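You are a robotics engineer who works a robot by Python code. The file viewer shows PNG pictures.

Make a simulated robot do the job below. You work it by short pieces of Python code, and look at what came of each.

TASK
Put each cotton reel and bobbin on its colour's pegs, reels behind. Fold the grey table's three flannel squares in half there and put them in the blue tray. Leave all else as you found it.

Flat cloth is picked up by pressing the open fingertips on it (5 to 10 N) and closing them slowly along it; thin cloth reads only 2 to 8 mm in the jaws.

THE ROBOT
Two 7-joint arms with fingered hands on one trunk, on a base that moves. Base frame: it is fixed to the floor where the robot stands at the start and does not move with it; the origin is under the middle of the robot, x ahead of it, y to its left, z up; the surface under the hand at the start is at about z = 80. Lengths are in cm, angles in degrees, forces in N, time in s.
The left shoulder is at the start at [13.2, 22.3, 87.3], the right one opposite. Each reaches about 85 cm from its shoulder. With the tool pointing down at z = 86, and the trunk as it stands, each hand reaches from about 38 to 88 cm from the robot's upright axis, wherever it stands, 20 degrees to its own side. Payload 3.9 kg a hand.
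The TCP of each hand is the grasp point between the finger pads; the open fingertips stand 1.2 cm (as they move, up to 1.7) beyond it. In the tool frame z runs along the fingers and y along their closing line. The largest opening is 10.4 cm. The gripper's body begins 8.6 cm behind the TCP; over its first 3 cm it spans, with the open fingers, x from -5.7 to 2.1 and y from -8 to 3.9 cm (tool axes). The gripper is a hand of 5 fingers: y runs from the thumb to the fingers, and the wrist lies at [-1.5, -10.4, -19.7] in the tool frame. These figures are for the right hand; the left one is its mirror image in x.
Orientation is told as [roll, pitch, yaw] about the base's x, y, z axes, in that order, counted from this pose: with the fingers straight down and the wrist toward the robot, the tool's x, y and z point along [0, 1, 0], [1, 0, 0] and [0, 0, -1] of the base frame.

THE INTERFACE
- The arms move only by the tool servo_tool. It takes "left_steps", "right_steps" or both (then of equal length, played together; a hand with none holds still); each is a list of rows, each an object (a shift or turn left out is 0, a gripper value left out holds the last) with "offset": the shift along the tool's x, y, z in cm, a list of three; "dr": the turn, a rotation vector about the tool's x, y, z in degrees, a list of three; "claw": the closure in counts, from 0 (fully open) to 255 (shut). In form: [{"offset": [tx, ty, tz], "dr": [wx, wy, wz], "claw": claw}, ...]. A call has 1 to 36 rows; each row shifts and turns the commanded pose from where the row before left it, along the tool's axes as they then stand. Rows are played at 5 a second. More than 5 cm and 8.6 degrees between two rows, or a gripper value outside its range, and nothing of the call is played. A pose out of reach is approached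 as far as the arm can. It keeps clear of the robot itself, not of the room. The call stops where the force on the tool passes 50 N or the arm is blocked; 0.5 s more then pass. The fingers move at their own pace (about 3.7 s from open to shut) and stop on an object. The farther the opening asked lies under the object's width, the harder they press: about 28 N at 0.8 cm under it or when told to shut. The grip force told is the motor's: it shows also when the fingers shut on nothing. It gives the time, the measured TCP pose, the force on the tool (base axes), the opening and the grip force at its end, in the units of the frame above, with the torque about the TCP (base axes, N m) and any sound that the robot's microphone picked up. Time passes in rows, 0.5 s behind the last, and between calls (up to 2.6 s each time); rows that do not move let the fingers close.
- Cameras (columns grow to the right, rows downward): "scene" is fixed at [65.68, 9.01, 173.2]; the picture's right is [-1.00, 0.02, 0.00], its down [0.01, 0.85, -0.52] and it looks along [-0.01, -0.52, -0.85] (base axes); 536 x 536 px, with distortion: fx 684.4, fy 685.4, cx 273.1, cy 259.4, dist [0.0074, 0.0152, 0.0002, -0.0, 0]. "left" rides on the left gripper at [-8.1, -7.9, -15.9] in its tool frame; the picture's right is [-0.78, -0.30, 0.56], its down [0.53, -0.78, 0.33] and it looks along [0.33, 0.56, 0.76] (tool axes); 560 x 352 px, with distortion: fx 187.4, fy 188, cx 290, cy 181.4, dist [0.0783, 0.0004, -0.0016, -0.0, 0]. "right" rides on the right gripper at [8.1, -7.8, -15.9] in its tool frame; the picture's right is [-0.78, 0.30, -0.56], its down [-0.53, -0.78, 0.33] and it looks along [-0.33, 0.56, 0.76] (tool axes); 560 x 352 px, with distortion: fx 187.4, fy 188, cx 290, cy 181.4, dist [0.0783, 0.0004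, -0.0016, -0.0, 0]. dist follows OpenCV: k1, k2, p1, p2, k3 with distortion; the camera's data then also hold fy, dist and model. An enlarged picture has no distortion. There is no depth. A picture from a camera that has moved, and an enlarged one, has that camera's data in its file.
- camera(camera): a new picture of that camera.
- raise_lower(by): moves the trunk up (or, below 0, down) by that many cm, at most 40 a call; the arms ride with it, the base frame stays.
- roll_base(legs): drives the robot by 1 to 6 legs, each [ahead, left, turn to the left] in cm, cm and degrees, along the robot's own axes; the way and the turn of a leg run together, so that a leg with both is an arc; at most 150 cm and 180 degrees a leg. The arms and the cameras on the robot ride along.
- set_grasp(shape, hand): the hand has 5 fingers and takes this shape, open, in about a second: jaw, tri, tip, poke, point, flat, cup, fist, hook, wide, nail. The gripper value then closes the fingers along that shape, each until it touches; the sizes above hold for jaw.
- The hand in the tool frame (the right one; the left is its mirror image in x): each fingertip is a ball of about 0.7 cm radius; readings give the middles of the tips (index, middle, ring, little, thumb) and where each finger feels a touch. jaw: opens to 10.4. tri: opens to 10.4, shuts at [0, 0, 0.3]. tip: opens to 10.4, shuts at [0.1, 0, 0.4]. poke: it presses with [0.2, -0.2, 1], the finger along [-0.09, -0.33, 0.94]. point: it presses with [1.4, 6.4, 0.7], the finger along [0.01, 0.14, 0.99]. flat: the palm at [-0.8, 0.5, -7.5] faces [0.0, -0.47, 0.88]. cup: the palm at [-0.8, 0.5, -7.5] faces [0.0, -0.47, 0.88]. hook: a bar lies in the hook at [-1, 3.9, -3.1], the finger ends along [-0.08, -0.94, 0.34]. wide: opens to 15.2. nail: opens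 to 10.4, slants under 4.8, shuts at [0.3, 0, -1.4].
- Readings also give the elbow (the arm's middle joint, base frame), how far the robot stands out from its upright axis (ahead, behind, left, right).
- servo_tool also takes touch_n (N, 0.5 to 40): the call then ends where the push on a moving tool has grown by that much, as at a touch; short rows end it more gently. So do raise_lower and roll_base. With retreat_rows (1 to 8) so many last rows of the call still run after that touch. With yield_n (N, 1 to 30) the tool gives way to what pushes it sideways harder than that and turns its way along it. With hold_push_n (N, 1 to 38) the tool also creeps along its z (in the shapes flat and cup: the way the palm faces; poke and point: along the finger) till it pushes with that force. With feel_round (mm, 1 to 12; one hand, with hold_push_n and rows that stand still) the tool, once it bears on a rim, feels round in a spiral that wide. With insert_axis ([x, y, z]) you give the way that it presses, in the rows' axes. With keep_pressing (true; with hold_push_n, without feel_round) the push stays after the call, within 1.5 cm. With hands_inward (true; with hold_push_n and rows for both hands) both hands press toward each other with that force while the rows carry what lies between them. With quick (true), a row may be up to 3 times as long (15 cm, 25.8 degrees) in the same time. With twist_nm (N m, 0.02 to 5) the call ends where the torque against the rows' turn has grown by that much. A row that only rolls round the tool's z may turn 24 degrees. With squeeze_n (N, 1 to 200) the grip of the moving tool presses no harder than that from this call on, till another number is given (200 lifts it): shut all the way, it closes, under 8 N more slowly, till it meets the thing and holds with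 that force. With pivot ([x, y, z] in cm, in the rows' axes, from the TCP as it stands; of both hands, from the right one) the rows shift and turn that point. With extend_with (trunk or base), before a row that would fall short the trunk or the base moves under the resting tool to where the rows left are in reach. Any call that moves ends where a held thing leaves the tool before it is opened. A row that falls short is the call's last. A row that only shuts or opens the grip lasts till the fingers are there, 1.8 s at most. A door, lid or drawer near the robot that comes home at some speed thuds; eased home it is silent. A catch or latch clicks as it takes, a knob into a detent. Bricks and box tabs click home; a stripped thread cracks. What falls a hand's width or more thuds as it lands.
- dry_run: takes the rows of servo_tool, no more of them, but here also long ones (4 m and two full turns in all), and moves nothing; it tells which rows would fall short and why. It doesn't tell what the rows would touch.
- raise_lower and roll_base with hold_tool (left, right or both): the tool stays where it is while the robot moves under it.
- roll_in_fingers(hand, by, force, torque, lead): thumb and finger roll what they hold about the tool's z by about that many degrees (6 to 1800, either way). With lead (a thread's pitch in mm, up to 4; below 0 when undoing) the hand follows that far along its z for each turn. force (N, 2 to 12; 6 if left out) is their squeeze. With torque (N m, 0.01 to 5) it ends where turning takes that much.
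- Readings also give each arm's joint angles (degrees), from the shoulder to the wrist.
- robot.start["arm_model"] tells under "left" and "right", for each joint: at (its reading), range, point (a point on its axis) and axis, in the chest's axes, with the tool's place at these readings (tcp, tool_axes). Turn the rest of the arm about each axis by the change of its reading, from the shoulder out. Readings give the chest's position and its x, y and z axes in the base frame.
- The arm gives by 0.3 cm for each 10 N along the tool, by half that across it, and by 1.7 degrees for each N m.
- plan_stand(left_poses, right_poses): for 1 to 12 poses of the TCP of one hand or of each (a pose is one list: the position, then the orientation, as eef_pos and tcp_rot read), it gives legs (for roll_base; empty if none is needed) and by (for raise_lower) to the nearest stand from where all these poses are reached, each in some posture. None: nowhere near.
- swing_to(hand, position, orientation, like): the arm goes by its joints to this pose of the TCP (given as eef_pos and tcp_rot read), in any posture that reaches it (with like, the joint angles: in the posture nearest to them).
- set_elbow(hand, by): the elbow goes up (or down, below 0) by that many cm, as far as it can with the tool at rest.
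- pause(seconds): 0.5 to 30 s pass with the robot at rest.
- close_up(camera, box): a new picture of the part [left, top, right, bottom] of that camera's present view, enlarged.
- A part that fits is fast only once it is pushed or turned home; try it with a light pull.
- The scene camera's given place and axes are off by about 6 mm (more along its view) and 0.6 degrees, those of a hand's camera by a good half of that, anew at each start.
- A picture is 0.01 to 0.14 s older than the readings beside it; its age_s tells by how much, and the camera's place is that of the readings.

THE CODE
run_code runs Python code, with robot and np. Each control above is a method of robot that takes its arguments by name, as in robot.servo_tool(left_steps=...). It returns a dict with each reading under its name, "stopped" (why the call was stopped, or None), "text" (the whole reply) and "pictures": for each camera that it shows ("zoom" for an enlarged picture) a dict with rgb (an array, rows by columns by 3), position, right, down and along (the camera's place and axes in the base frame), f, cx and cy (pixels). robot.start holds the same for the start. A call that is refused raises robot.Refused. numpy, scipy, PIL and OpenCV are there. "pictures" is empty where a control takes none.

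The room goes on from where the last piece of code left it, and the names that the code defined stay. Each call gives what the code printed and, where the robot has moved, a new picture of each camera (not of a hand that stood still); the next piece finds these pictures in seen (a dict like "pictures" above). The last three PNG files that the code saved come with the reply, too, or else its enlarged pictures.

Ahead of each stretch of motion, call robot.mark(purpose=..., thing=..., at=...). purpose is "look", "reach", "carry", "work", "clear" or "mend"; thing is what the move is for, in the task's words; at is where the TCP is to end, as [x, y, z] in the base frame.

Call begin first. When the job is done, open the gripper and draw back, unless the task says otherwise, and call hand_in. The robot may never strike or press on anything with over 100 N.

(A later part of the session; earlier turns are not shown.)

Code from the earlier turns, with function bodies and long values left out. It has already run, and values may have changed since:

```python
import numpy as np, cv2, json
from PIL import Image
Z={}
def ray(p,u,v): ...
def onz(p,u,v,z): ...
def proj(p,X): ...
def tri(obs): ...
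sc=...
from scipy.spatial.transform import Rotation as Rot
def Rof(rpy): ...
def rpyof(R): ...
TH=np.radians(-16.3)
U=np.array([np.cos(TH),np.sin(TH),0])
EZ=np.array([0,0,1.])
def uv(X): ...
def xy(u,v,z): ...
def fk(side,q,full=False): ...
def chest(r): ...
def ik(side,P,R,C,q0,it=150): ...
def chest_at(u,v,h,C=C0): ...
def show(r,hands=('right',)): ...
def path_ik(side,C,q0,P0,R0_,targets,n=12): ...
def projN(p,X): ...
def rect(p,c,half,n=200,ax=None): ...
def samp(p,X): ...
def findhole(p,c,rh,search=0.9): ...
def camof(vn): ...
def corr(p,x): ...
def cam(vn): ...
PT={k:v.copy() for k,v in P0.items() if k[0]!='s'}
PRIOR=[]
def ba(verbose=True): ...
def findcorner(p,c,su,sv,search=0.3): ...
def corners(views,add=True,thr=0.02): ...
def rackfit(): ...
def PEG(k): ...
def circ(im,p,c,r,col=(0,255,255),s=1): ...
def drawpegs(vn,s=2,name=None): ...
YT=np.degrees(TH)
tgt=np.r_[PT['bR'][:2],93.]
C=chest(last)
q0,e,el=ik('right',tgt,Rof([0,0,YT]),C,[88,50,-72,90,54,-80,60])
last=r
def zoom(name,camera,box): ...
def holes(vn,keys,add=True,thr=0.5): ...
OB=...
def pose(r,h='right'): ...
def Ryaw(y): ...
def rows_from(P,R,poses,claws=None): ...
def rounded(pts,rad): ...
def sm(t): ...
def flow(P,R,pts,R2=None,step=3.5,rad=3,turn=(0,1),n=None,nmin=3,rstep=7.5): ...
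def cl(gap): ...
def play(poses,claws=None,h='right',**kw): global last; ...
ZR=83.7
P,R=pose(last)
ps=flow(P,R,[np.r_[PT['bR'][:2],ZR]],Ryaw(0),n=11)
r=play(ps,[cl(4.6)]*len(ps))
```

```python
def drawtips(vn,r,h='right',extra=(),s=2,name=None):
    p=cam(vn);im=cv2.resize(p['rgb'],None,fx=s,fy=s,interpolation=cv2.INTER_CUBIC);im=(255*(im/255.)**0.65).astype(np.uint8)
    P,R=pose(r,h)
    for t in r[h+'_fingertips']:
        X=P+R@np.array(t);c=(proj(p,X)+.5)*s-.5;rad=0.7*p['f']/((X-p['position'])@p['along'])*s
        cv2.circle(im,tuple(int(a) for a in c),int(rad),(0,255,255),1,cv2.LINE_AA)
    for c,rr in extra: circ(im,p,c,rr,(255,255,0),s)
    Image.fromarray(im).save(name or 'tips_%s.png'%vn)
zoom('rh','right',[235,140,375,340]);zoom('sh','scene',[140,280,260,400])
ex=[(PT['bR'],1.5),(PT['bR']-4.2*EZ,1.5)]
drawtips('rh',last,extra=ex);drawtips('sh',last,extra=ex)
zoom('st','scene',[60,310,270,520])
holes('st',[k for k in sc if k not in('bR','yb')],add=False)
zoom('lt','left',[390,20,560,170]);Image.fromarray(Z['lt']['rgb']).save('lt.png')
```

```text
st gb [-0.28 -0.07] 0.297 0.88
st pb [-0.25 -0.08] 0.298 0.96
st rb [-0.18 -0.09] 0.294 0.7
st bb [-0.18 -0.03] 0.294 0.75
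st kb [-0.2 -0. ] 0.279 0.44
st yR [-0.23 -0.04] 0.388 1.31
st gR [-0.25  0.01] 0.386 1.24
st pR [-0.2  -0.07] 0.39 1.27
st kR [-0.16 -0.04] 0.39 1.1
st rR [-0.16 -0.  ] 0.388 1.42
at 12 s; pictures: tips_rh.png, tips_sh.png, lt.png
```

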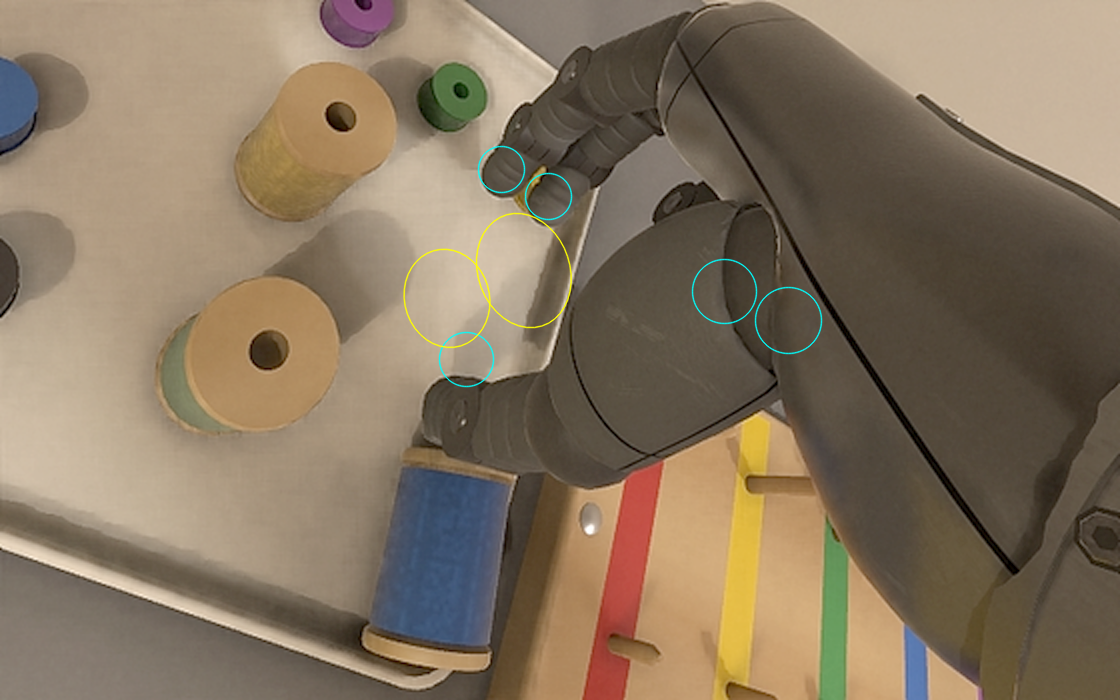

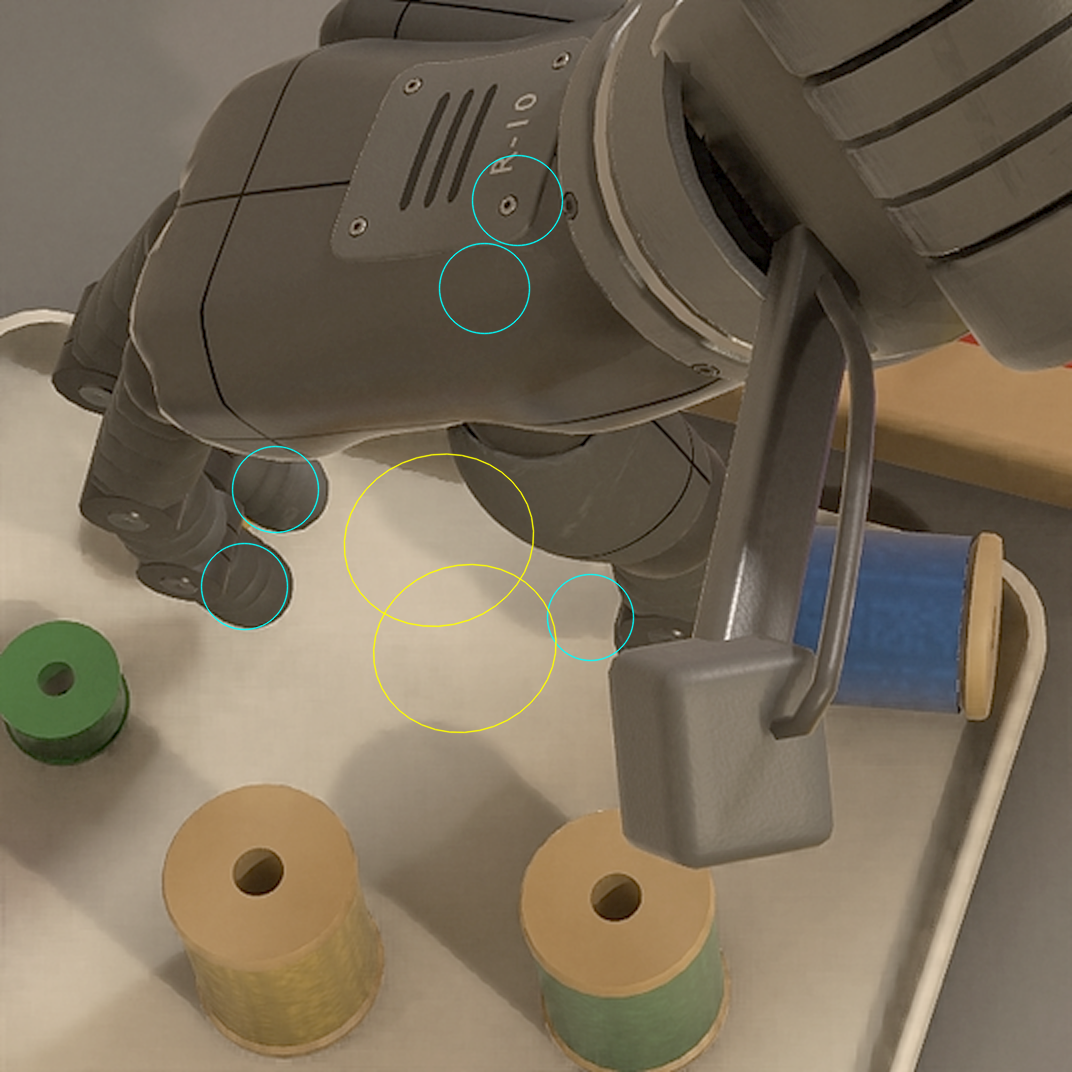

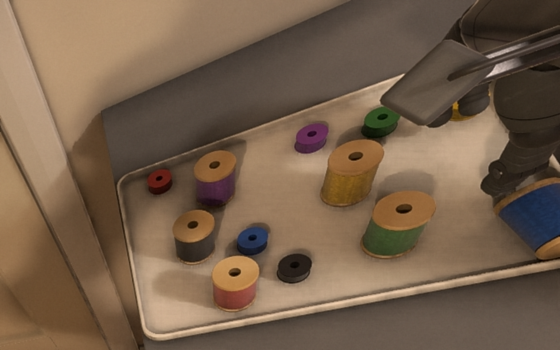

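```python
r=robot.camera(camera='right');print(r['text']);print(r.keys())
print({k:v for k,v in r['pictures']['right'].items() if k!='rgb'})
print({k:v for k,v in Z['rh'].items() if k!='rgb'})
r=robot.dry_run(right_steps=[dict(offset=[0,0,0])]);print(r['text'])
zoom('rt','right',[225,225,320,345]);zoom('lt','left',[490,50,560,130]);zoom('stt','scene',[185,310,265,390])
for n in ('rt','lt','stt'):
    Image.fromarray((255*(cv2.resize(Z[n]['rgb'],None,fx=1.6,fy=1.6,interpolation=cv2.INTER_CUBIC)/255.)**0.6).astype(np.uint8)).save(n+'.png')
```

```text
taken
dict_keys(['stopped', 'text', 'taken', 'pictures'])
{'position': array([ 71.16, -22.6 ,  99.61]), 'right': array([ 0.07, -0.83,  0.55]), 'down': array([-0.9 , -0.3 , -0.33]), 'along': array([ 0.44, -0.47, -0.76]), 'f': 187.4, 'cx': 290.0, 'cy': 181.4, 'fy': 188.0, 'dist': array([ 0.08,  0.  , -0.  , -0.  ,  0.  ]), 'model': 'radial', 'age_s': 0.032}
{'position': array([ 71.16, -22.6 ,  99.61]), 'right': array([ 0.07, -0.83,  0.55]), 'down': array([-0.9 , -0.3 , -0.33]), 'along': array([ 0.44, -0.47, -0.76]), 'f': 341.6, 'cx': 253.6, 'cy': 74.7, 'age_s': 0.032}
every row is in reach
right fingertips at the last pose, as now bent (base frame): [[79.7, -32.5, 83.3], [79.2, -34.2, 83.3], [75.2, -34.7, 89.1], [74.6, -35.8, 89.8], [73.2, -31.5, 83.2]]
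at 12 s; pictures: scene, right, rt.png, lt.png, stt.png
```

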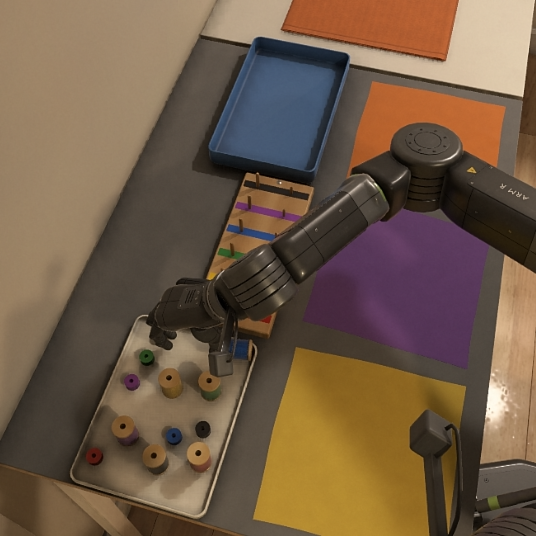

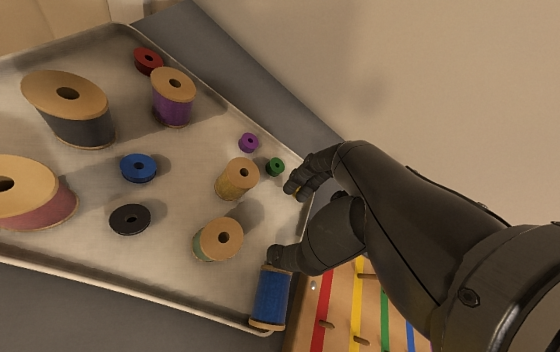

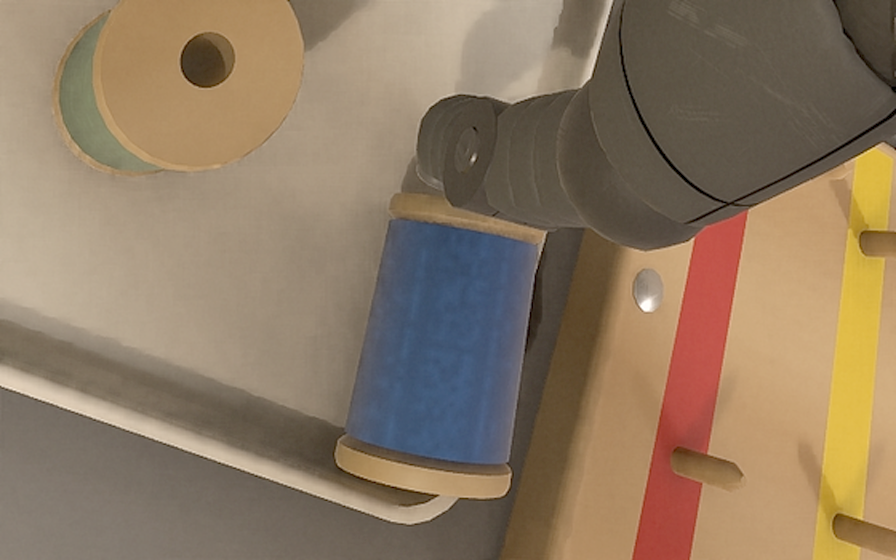

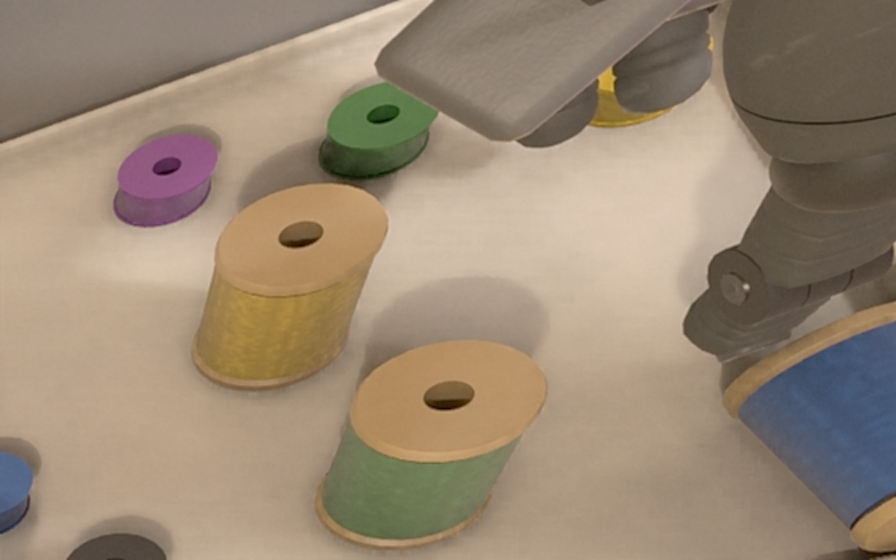

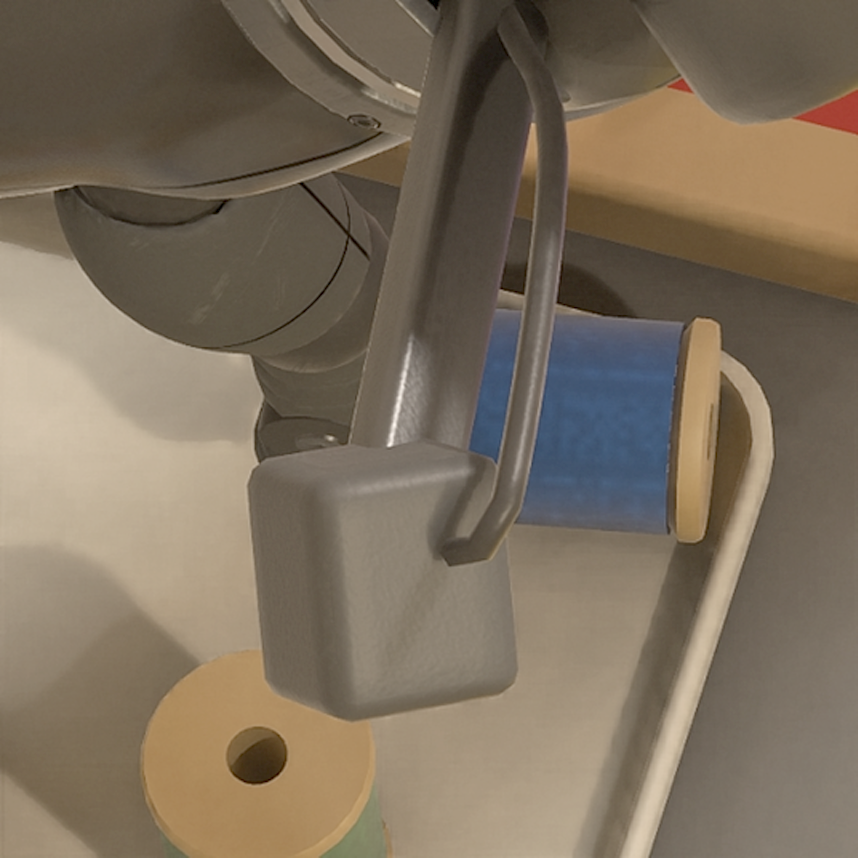

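```python
zoom('lt2','left',[505,75,560,140])
e1,res=tri([(cam('rt'),423/1.6,470/1.6),(cam('stt'),712/1.6,430/1.6)]);print(uv(e1),res)
o,d=ray(cam('rt'),468/1.6,212/1.6)
for t in np.arange(15,21,0.5):
    X=o+t*d;print(t,uv(X),round(np.linalg.norm(X-e1),2))
def circ3(im,p,c,ax,r,col=(0,255,255),s=1):
    ax=ax/np.linalg.norm(ax);a=np.cross(ax,[0.1,0.2,1]);a/=np.linalg.norm(a);b=np.cross(ax,a)
    t=np.linspace(0,2*np.pi,60);pts=(projN(p,c+r*(np.cos(t)[:,None]*a+np.sin(t)[:,None]*b))+.5)*s-.5
    cv2.polylines(im,[np.round(pts*16).astype(np.int32)],True,col,1,cv2.LINE_AA,4)
def big(vn,s=1.6,g=0.65): return (255*(cv2.resize(Z[vn]['rgb'],None,fx=s,fy=s,interpolation=cv2.INTER_CUBIC)/255.)**g).astype(np.uint8)
ts=np.arange(14,22,0.02);Xs=o+ts[:,None]*d;dd=np.linalg.norm(Xs-e1,axis=1);i=np.abs(dd-4.2).argmin();print(uv(Xs[i]),dd[i],dd.min())
e2=Xs[i]
th=np.array([73.2,-31.5,83.2]);print('thumb',uv(th))
for n in ('rt','lt2','stt'):
    im=big(n);p=cam(n)
    for c in (e1,e2): circ3(im,p,c,e2-e1,1.5,s=1.6)
    circ3(im,p,th,th-p['position'],0.7,(255,255,0),1.6)
    Image.fromarray(im).save(n+'.png')
```

```text
[ 74.13 -11.98  81.51] [0.06, 0.06]
15.0 [77.4  -8.9  86.04] 6.38
15.5 [77.48 -9.13 85.6 ] 6.01
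16.0 [77.56 -9.36 85.17] 5.66
16.5 [77.65 -9.59 84.73] 5.33
17.0 [77.73 -9.83 84.3 ] 5.04
17.5 [ 77.81 -10.06  83.86] 4.77
18.0 [ 77.89 -10.29  83.43] 4.55
18.5 [ 77.98 -10.52  82.99] 4.37
19.0 [ 78.06 -10.76  82.56] 4.25
19.5 [ 78.14 -10.99  82.12] 4.18
20.0 [ 78.22 -11.22  81.69] 4.17
20.5 [ 78.3  -11.45  81.25] 4.22
[ 78.11 -10.9   82.3 ] 4.199090238548192 4.165255035219338
thumb [79.1  -9.69 83.2 ]
at 12 s; pictures: rt.png, lt2.png, stt.png
```

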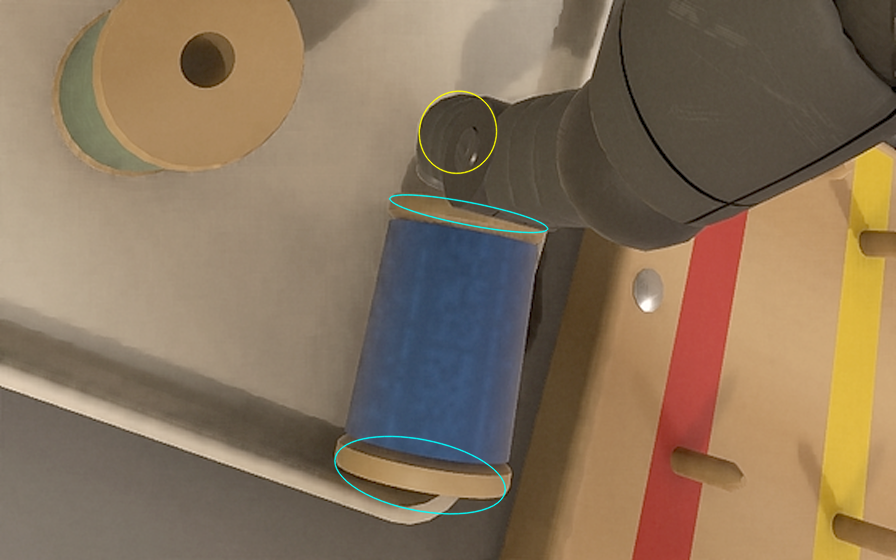

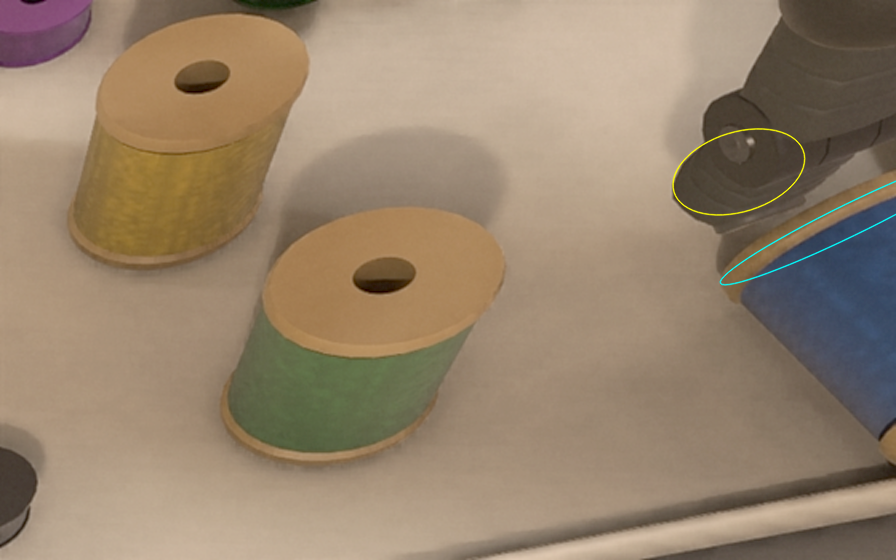

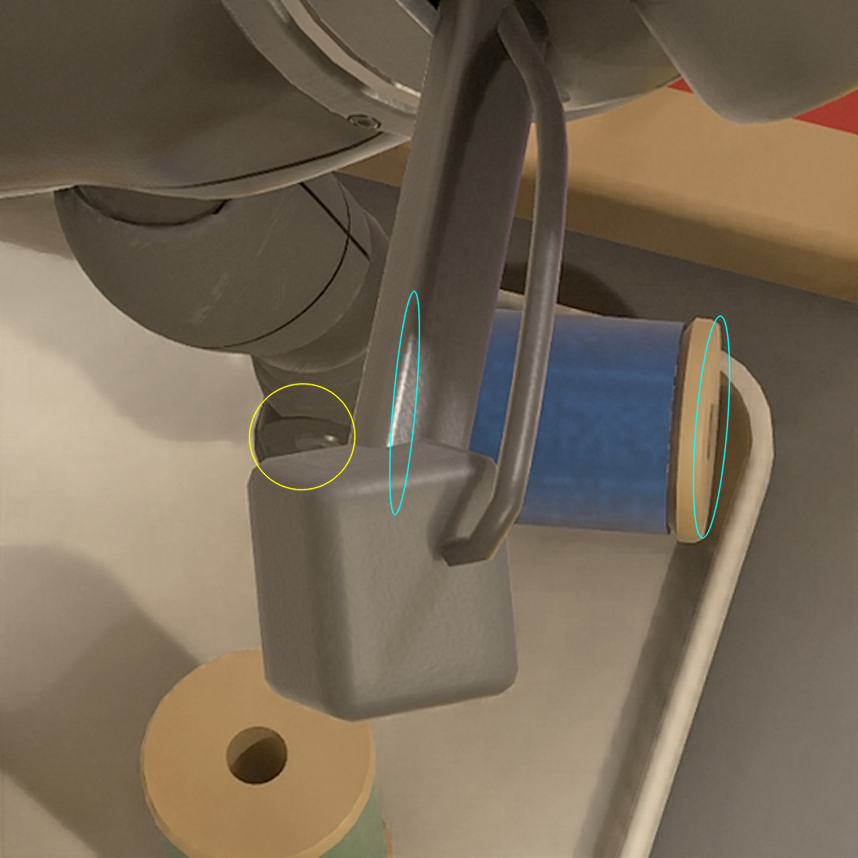

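```python
P,R=pose(last)
for n,a,b in [('iPIP',(570,68),(127,518)),('iDIP',(515,120),(178,582)),('tIP',(462,415),(675,633))]:
    X,res=tri([(cam('rh'),a[0]/2,a[1]/2),(cam('sh'),b[0]/2,b[1]/2)]);print(n,R.T@(X-P),res)
X,res=tri([(cam('rt'),468/1.6,147/1.6),(cam('lt2'),736/1.6,147/1.6),(cam('stt'),318/1.6,440/1.6)]);print('tIP',R.T@(X-P),res)
for n in ('rt','stt','st','rack'):
    pass
c=xy(82,-2,81.2)
ims=[]
for vn in ('st','l3','r4','tray'):
    im=rect(cam(vn),c,16,640)
    for t in range(-16,17,2):
        x=int((t+16)*20);cv2.line(im,(x,0),(x,8),(0,255,255));cv2.line(im,(0,x),(8,x),(0,255,255))
        cv2.putText(im,'%d'%(-2-t),(x-8,20),0,0.35,(0,255,255));cv2.putText(im,'%d'%(82-t),(10,x+4),0,0.35,(0,255,255))
    ims.append(im)
Image.fromarray(np.vstack([np.hstack(ims[:2]),np.hstack(ims[2:])])).save('tr.png')
print(uv(onz(cam('a'),18,382,81.85)),uv(onz(cam('a'),470,495,81.85)))
```

```text
iPIP [ 1.81  3.91 -3.59] [0.03, 0.03]
iDIP [ 1.64  3.55 -1.08] [0.02, 0.02]
tIP [ 1.09 -4.6  -2.46] [0.01, 0.01]
tIP [ 0.55 -4.23 -1.13] [0.07, 0.03, 0.05]
[ 84.09 -15.09  81.85] [ 72.31 -15.07  81.85]
at 12 s; pictures: tr.png
```

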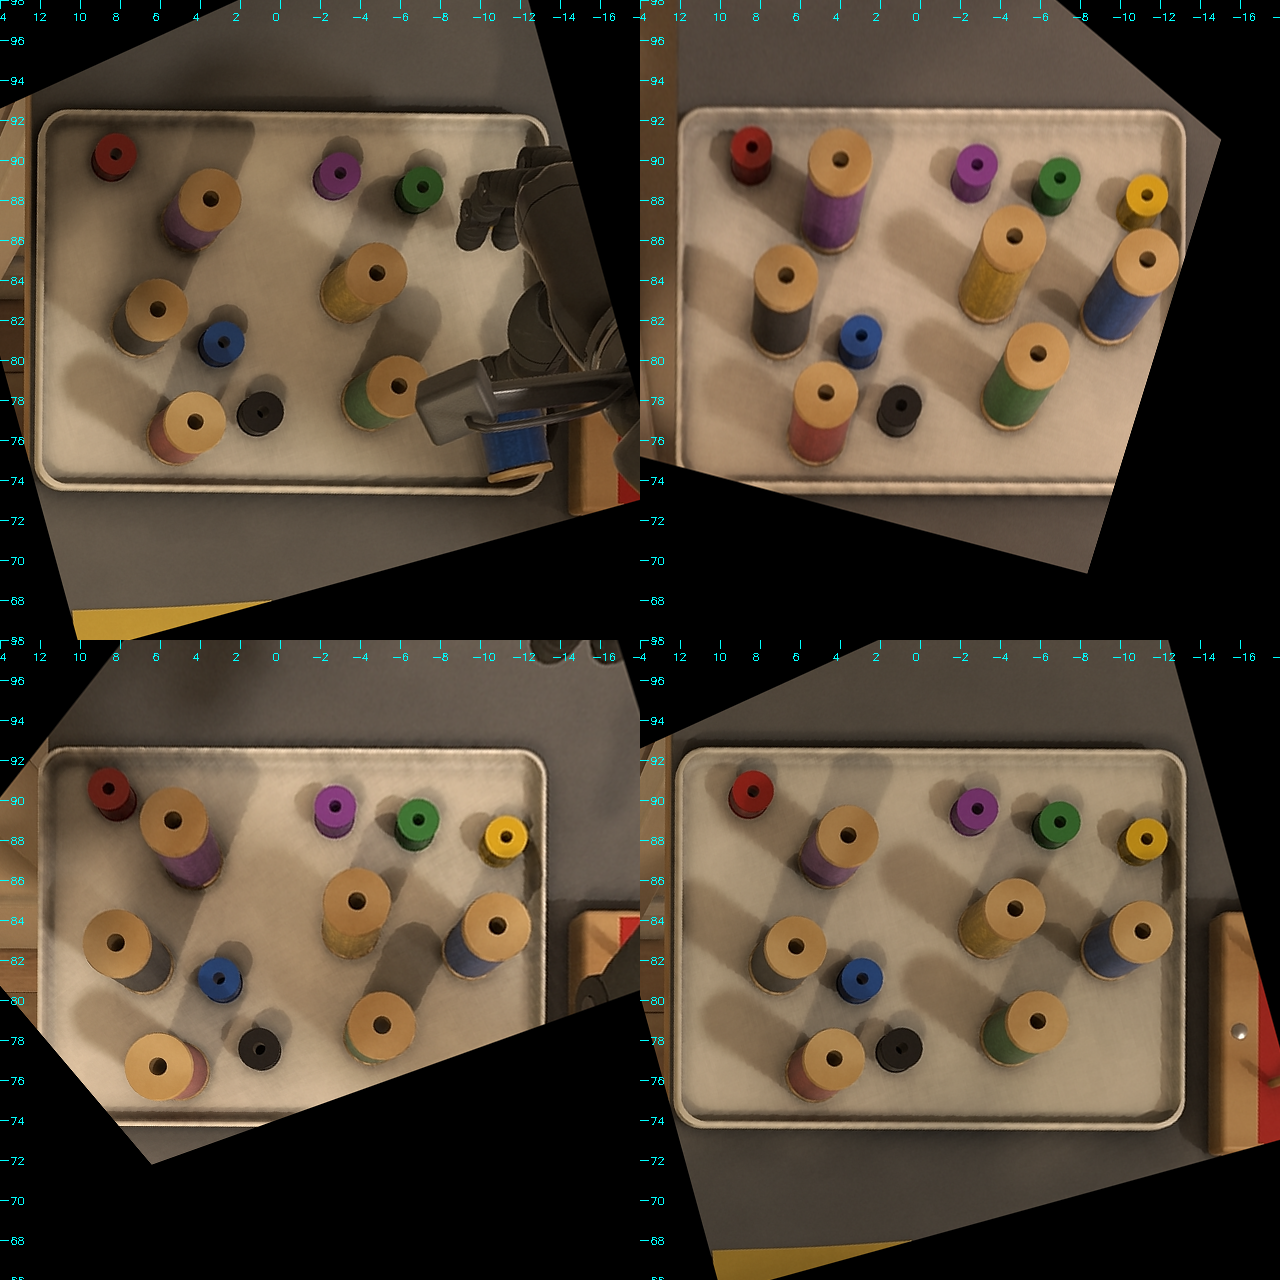

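```python
# the tray shifted: take the pieces anew
NOW={k:PT[k].copy() for k in sc}
for k in sc:
    if k in('bR','yb'): continue
    c2,rr,q=findhole(cam('st'),PT[k],0.4 if k[1]=='R' else 0.3,0.5);NOW[k]=c2
NOW['yb']=PT['yb']+NOW['gb']-PT['gb']
P,R=pose(last)
robot.mark(purpose='reach',thing='green cotton reel',at=[*NOW['gR'][:2],83.9])
ps=flow(P,R,[P+0.3*U+4.5*EZ,np.r_[NOW['gR'][:2],88.3]],Ryaw(-45),turn=(0.3,1),rad=2)
print(len(ps))
r=play(ps)
print(robot.dry_run(right_steps=[dict(offset=[0,0,0])])['text'])
```

```text
13
stopped: None | t 15.4
right xyz [ 73.37 -26.6   87.99] uv [77.89 -4.94 87.99] rot [0.6, -0.7, -61.3] F [-0.3, 0.1, 0.0] gap 4.72 grip 0.1 q [96.6, 39.8, -80.7, 93.7, 52.8, -114.6, 112.0] el [ 60.09 -27.33 103.9 ]
  err [-0.18 -0.15 -0.31] tips [[0.84, 2.96, 0.45], [-0.86, 3.03, 0.36], [-2.44, -0.68, -5.51], [-3.71, -0.86, -6.15], [0.06, -3.17, 0.37]]
every row is in reach
right fingertips at the last pose, as now bent (base frame): [[75.6, -28.8, 87.6], [74.0, -29.7, 87.6], [70.7, -27.2, 93.4], [69.6, -27.6, 94.1], [71.8, -23.8, 87.6]]
at 15 s; pictures: scene, right
```

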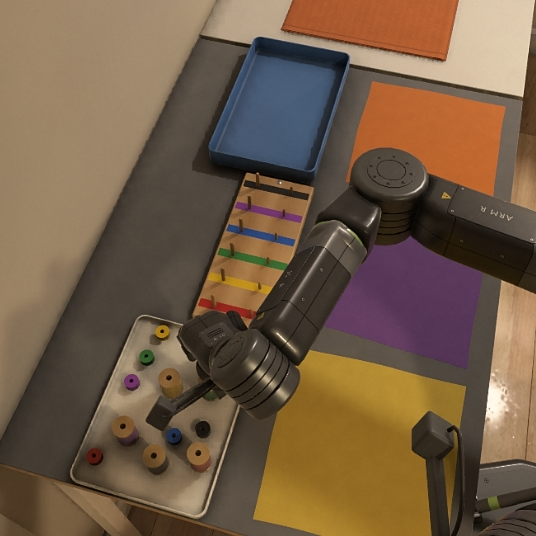

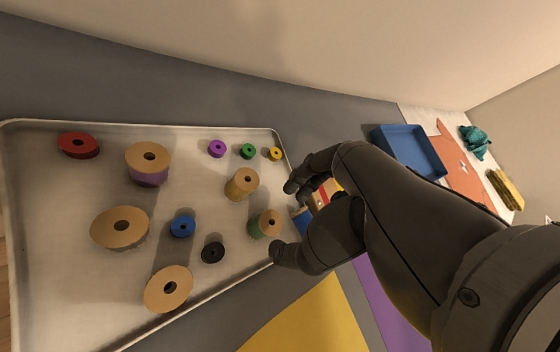

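```python
zoom('r5','right',[50,120,300,320]);zoom('s5','scene',[60,310,270,520])
for k in sc:
    if k!='bR': PT[k+'2']=NOW[k].copy()
K2=[k+'2' for k in sc if k!='bR']
holes('r5',K2);holes('s5',[k for k in K2 if k[:2] not in ('gR',)],thr=0.4)
Image.fromarray(big('r5',2)).save('r5.png')
```

```text
r5 yb2 [ 0.06 -0.14] 0.293 1.63
r5 gb2 [ 0.08 -0.14] 0.298 1.63
r5 pb2 [ 0.08 -0.13] 0.298 1.32
r5 rb2 [ 0.07 -0.12] 0.301 1.02
r5 bb2 [ 0.02 -0.03] 0.222 0.92
r5 kb2 [0.11 0.  ] 0.183 0.33
r5 yR2 [ 0.07 -0.13] 0.387 1.36
r5 gR2 [ 0.06 -0.13] 0.384 1.18
r5 pR2 [ 0.07 -0.12] 0.391 1.23
r5 kR2 [ 0.05 -0.12] 0.394 0.84
r5 rR2 [ 0.05 -0.12] 0.392 1.5
s5 yb2 [-0.02  0.02] 0.298 1.49
s5 gb2 [0. 0.] 0.297 1.2
s5 pb2 [0. 0.] 0.298 1.2
s5 rb2 [0. 0.] 0.294 0.71
s5 bb2 [ 0. -0.] 0.293 0.64
s5 kb2 [-0.01  0.03] 0.254 0.28
s5 yR2 [0. 0.] 0.388 1.33
s5 pR2 [-0.  0.] 0.39 1.27
s5 kR2 [-0.  0.] 0.39 1.1
s5 rR2 [-0.  0.] 0.387 1.31
at 15 s; pictures: r5.png
```

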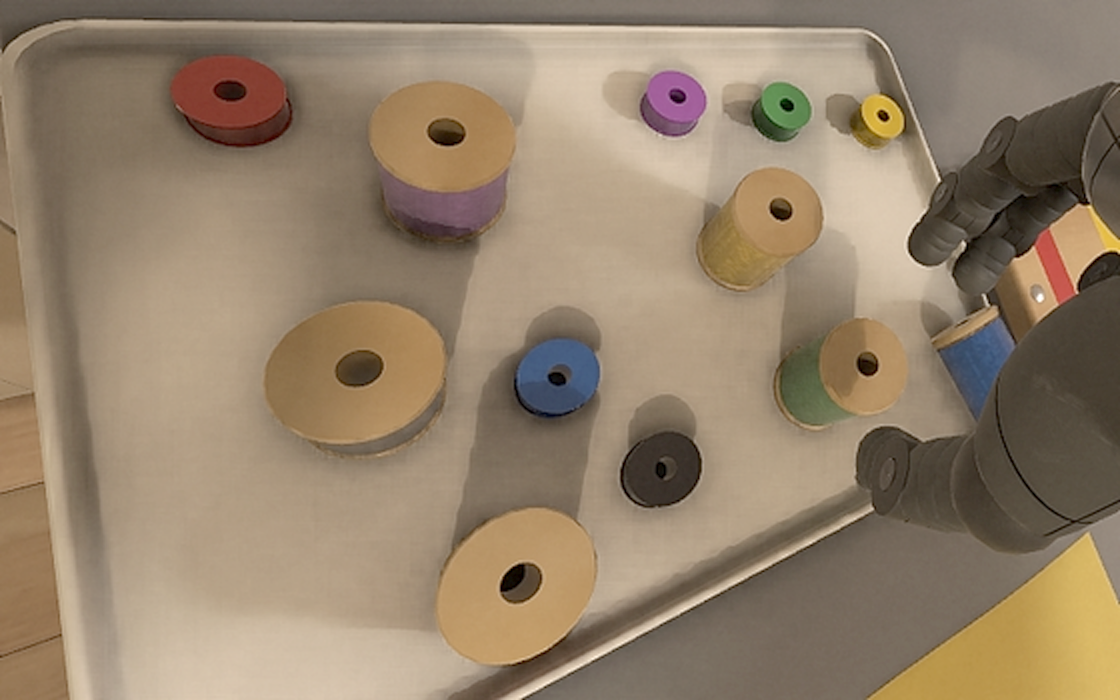

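```python
OB=[o for o in OB if (o[0],o[1]) not in {('r5','bb2'),('r5','kb2'),('s5','bb2'),('s5','kb2')}]
OB.append(('st','gR2',proj(cam('st'),NOW['gR'])))
PRIOR[:]=[lambda cal,X: np.array([(X[k][2]-X[k[:2]][2])/0.01 for k in K2 if k in X])]
ba()
for k in sc:
    if k=='bR':continue
    if k in('bb','kb'): NOW[k]=findhole(cam('st'),np.r_[NOW[k][:2],PT[k][2]],0.3,0.4)[0]
    else: NOW[k]=PT[k+'2'].copy()
    print(k,uv(NOW[k]))
print('board',uv(rackfit()[0][0]))
ZR=PT['gR'][2]-0.75
P,R=pose(last)
ps=flow(P,R,[np.r_[NOW['gR'][:2],87],np.r_[NOW['gR'][:2],ZR]],Ryaw(-45),n=9,rad=0.5)
r=play(ps,touch_n=3)
zoom('rh','right',[235,160,345,280]);Image.fromarray(big('rh',2)).save('rh.png')
```

```text
{'scene': array([ 0.1 , -0.2 , -0.01,  0.27,  0.18, -0.02]), 'right': array([ 0.04,  0.14,  0.61,  0.19, -0.16,  0.74]), 'left': array([ 0.01,  0.01, -0.63,  0.35,  0.1 , -0.34])}
{'l1': 0.002, 'l2': 0.003, 'l2b': 0.008, 'l3': 0.003, 'r1': 0.004, 'r2': 0.006, 'r3': 0.004, 'r3b': 0.005, 'r4': 0.005, 'r4b': 0.004, 'r5': 0.003, 'rack': 0.003, 's5': 0.003, 'st': 0.0, 'tray': 0.003}
[[ 0.   -0.02 -0.    0.02 -0.01 -0.  ]
 [ 0.    0.    0.   -0.01  0.   -0.01]
 [ 0.01  0.    0.   -0.    0.    0.01]
 [-0.   -0.01  0.01  0.02 -0.01 -0.02]
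 [ 0.   -0.   -0.01  0.01  0.    0.  ]
 [-0.01  0.01 -0.01 -0.01  0.01 -0.  ]
 [ 0.    0.01  0.02 -0.    0.    0.01]
 [-0.01  0.01  0.   -0.02 -0.    0.01]]
sd [0.16 0.18 0.23 0.08 0.08 0.09 0.13 0.09 0.18 0.06 0.05 0.07 0.14 0.1  0.19 0.07 0.07 0.08]
yb [ 87.64 -11.44  81.65]
gb [88.5  -7.12 81.65]
pb [89.2  -3.01 81.65]
rb [90.14  8.17 81.65]
bb [80.77  2.79 81.65]
kb [77.28  0.83 81.65]
yR [83.43 -3.8  84.68]
gR [77.98 -4.86 84.67]
pR [87.    4.21 84.67]
kR [81.68  6.77 84.67]
rR [76.25  4.96 84.67]
board [ 78.28 -17.44  81.9 ]
stopped: None | t 17.8
right xyz [ 73.52 -26.53  83.97] uv [78.01 -4.83 83.97] rot [0.2, -0.4, -61.3] F [0.2, 0.2, 0.0] gap 4.72 grip 0.1 q [100.9, 39.9, -93.5, 93.0, 57.9, -106.0, 117.6] el [ 60.12 -27.43 105.3 ]
  err [0.04 0.02 0.05] tips [[0.84, 2.96, 0.45], [-0.86, 3.03, 0.36], [-2.44, -0.68, -5.51], [-3.71, -0.86, -6.15], [0.06, -3.17, 0.37]]
at 18 s; pictures: scene, right, rh.png
```

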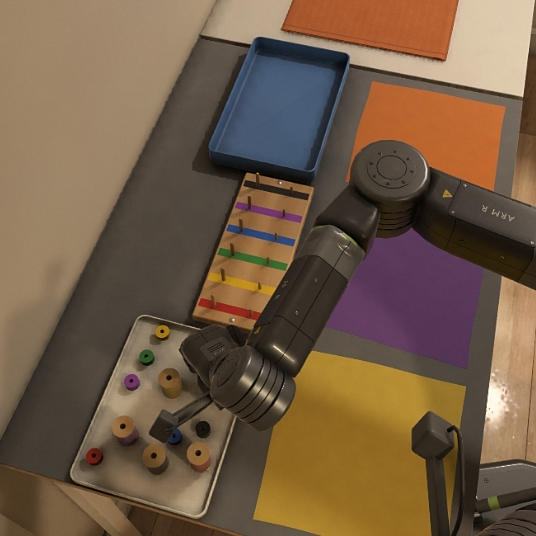

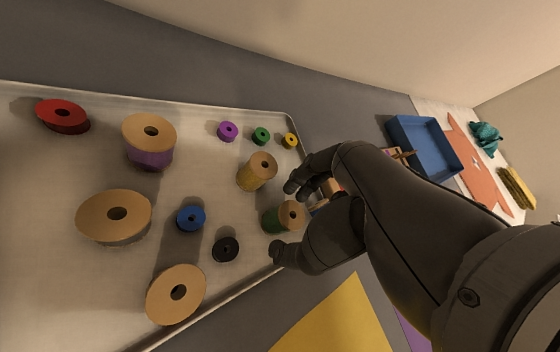

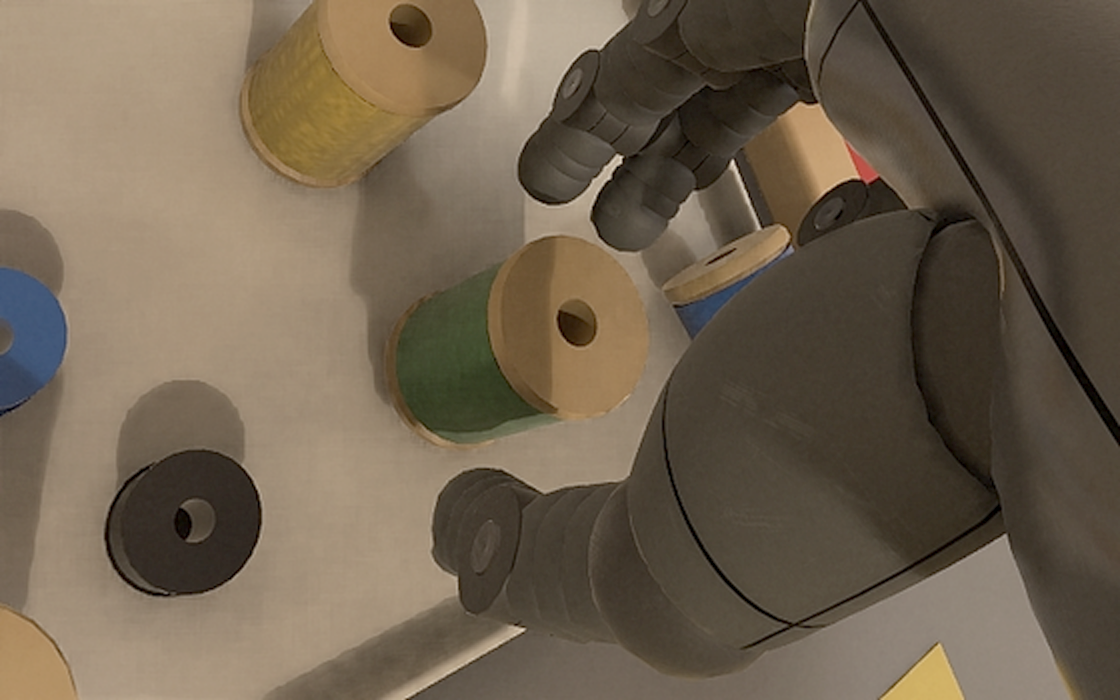

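```python
def grip(n=7,rows=4,h='right',claw=255):
    global last
    last=robot.servo_tool(**{h+'_steps':[dict(claw=claw)]*rows},squeeze_n=n);show(last,(h,));print(last[h+'_fingertips'])
    print([l for l in last['text'].split('\n') if 'touch' in l or 'sound' in l or 'hear' in l]);return last
r=grip(7,2)
zoom('rh','right',[235,160,345,280]);Image.fromarray(big('rh',2)).save('rh.png')
```

```text
stopped: None | t 19.8
right xyz [ 73.51 -26.52  83.97] uv [78.   -4.82 83.97] rot [0.1, -0.4, -61.2] F [0.2, -0.1, 0.0] gap 2.24 grip 7.1 q [100.9, 39.9, -93.5, 93.0, 57.9, -106.0, 117.6] el [ 60.21 -27.4  105.3 ]
[[0.8, 1.73, 0.36], [-0.92, 1.83, 0.35], [-2.42, -0.74, -6.07], [-3.63, -0.76, -6.75], [-0.02, -1.97, 0.31]]
['right_touch: [[0.69, 1.28, 0.35], [-0.59, 1.41, 0.43], -, -, [-0.04, -1.36, 0.34]]']
at 20 s; pictures: scene, right, rh.png
```

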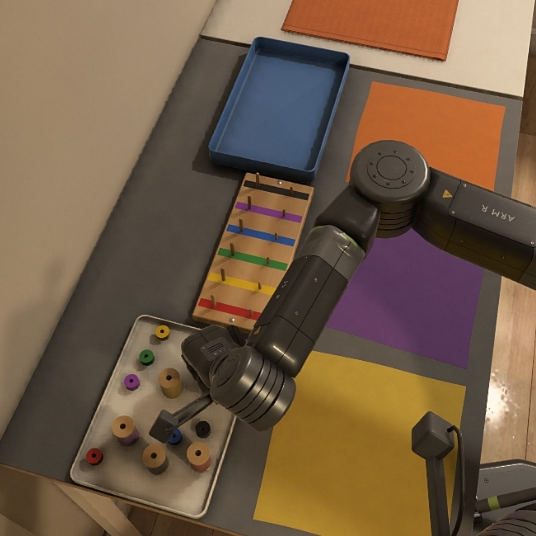

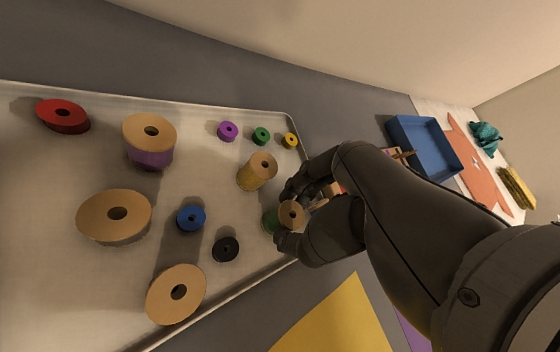

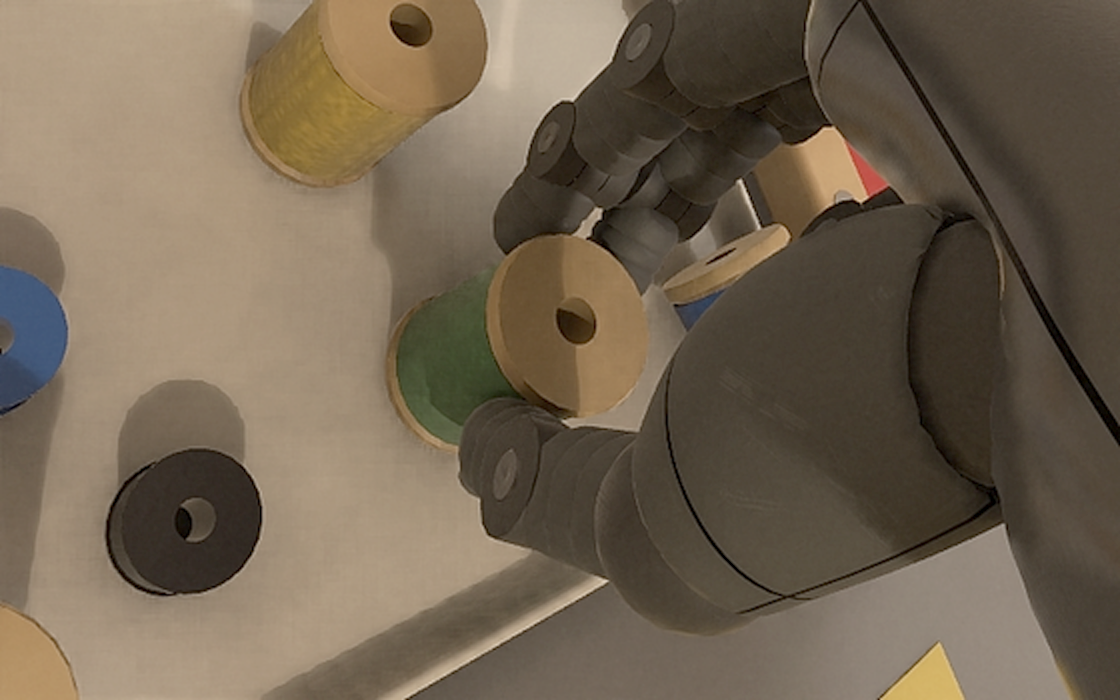

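```python
ZTOP=dict(R=PT['gR'][2],b=PT['gb'][2]);HH=dict(R=4.2,b=1.17);PH=dict(R=3.3,b=1.72)
HB=[235,160,345,280]
def inhand(k,vn='rh',ztool=None):
    P,R=pose(last);p=cam(vn)
    c=P+R@np.array([0,0,(P[2]-ZTOP[k[1]]) if ztool is None else ztool])
    c2,rr,q=findhole(p,c,0.4 if k[1]=='R' else 0.3,0.5)
    t=R.T@(c2-P);print('in hand',t,'r',round(rr,3),'q',round(q,2));return t
def overlay(k,vn,top,ax,name,peg=True,s=2):
    im=big(vn,s);p=cam(vn);rr=1.5 if k[1]=='R' else 1.05
    circ3(im,p,top,ax,rr,s=s);circ3(im,p,top,ax,0.39 if k[1]=='R' else 0.3,s=s);circ3(im,p,top-ax*HH[k[1]],ax,rr,s=s)
    if peg:
        b=PEG(k);circ(im,p,b,0.3 if k[1]=='R' else .225,(255,255,0),s);circ(im,p,b+PH[k[1]]*EZ,0.1,(255,255,0),s)
    Image.fromarray(im).save(name)
k='gR';tin=inhand(k);P,R=pose(last);axin=R.T@EZ
overlay(k,'rh',P+R@tin,EZ,'rh.png',False)
def hoverpose(k,yaw,gap):
    R2=Ryaw(yaw);bot=tin-axin*HH[k[1]]
    return PEG(k)+(PH[k[1]]+gap)*EZ-R2@bot,R2
H,R2=hoverpose(k,0,0.7);print(uv(H))
robot.mark(purpose='carry',thing='green cotton reel',at=(H-3.9*EZ).tolist())
ps=flow(P,R,[np.r_[P[:2],91.3],np.r_[H[:2],91.3],H],R2,turn=(0.2,0.9),rad=3,step=3.2)
r=play(ps)
zoom('rp','right',[225,170,335,300]);P,R=pose(last)
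t2=inhand(k,'rp',tin[2]);overlay(k,'rp',P+R@tin,R@axin,'rp.png')
```

```text
in hand [-0.03  0.05 -0.7 ] r 0.39 q 0.56
[ 81.4  -26.82  89.39]
stopped: None | t 23.1
right xyz [ 70.53 -48.66  89.26] uv [ 81.35 -26.91  89.26] rot [0.4, 0.1, -16.8] F [0.2, 0.1, 0.3] gap 2.28 grip 6.9 q [110.8, 81.8, -94.9, 100.1, 67.1, -68.6, 46.1] el [ 46.95 -46.91 106.1 ]
  err [-0.08 -0.07 -0.13] tips [[0.88, 1.63, 0.37], [-0.92, 1.83, 0.35], [-2.56, -0.51, -6.51], [-3.77, -0.62, -6.96], [-0.02, -1.97, 0.31]]
in hand [-0.01 -0.01 -0.7 ] r 0.387 q 1.11
at 23 s; pictures: scene, right, rh.png, rp.png
```

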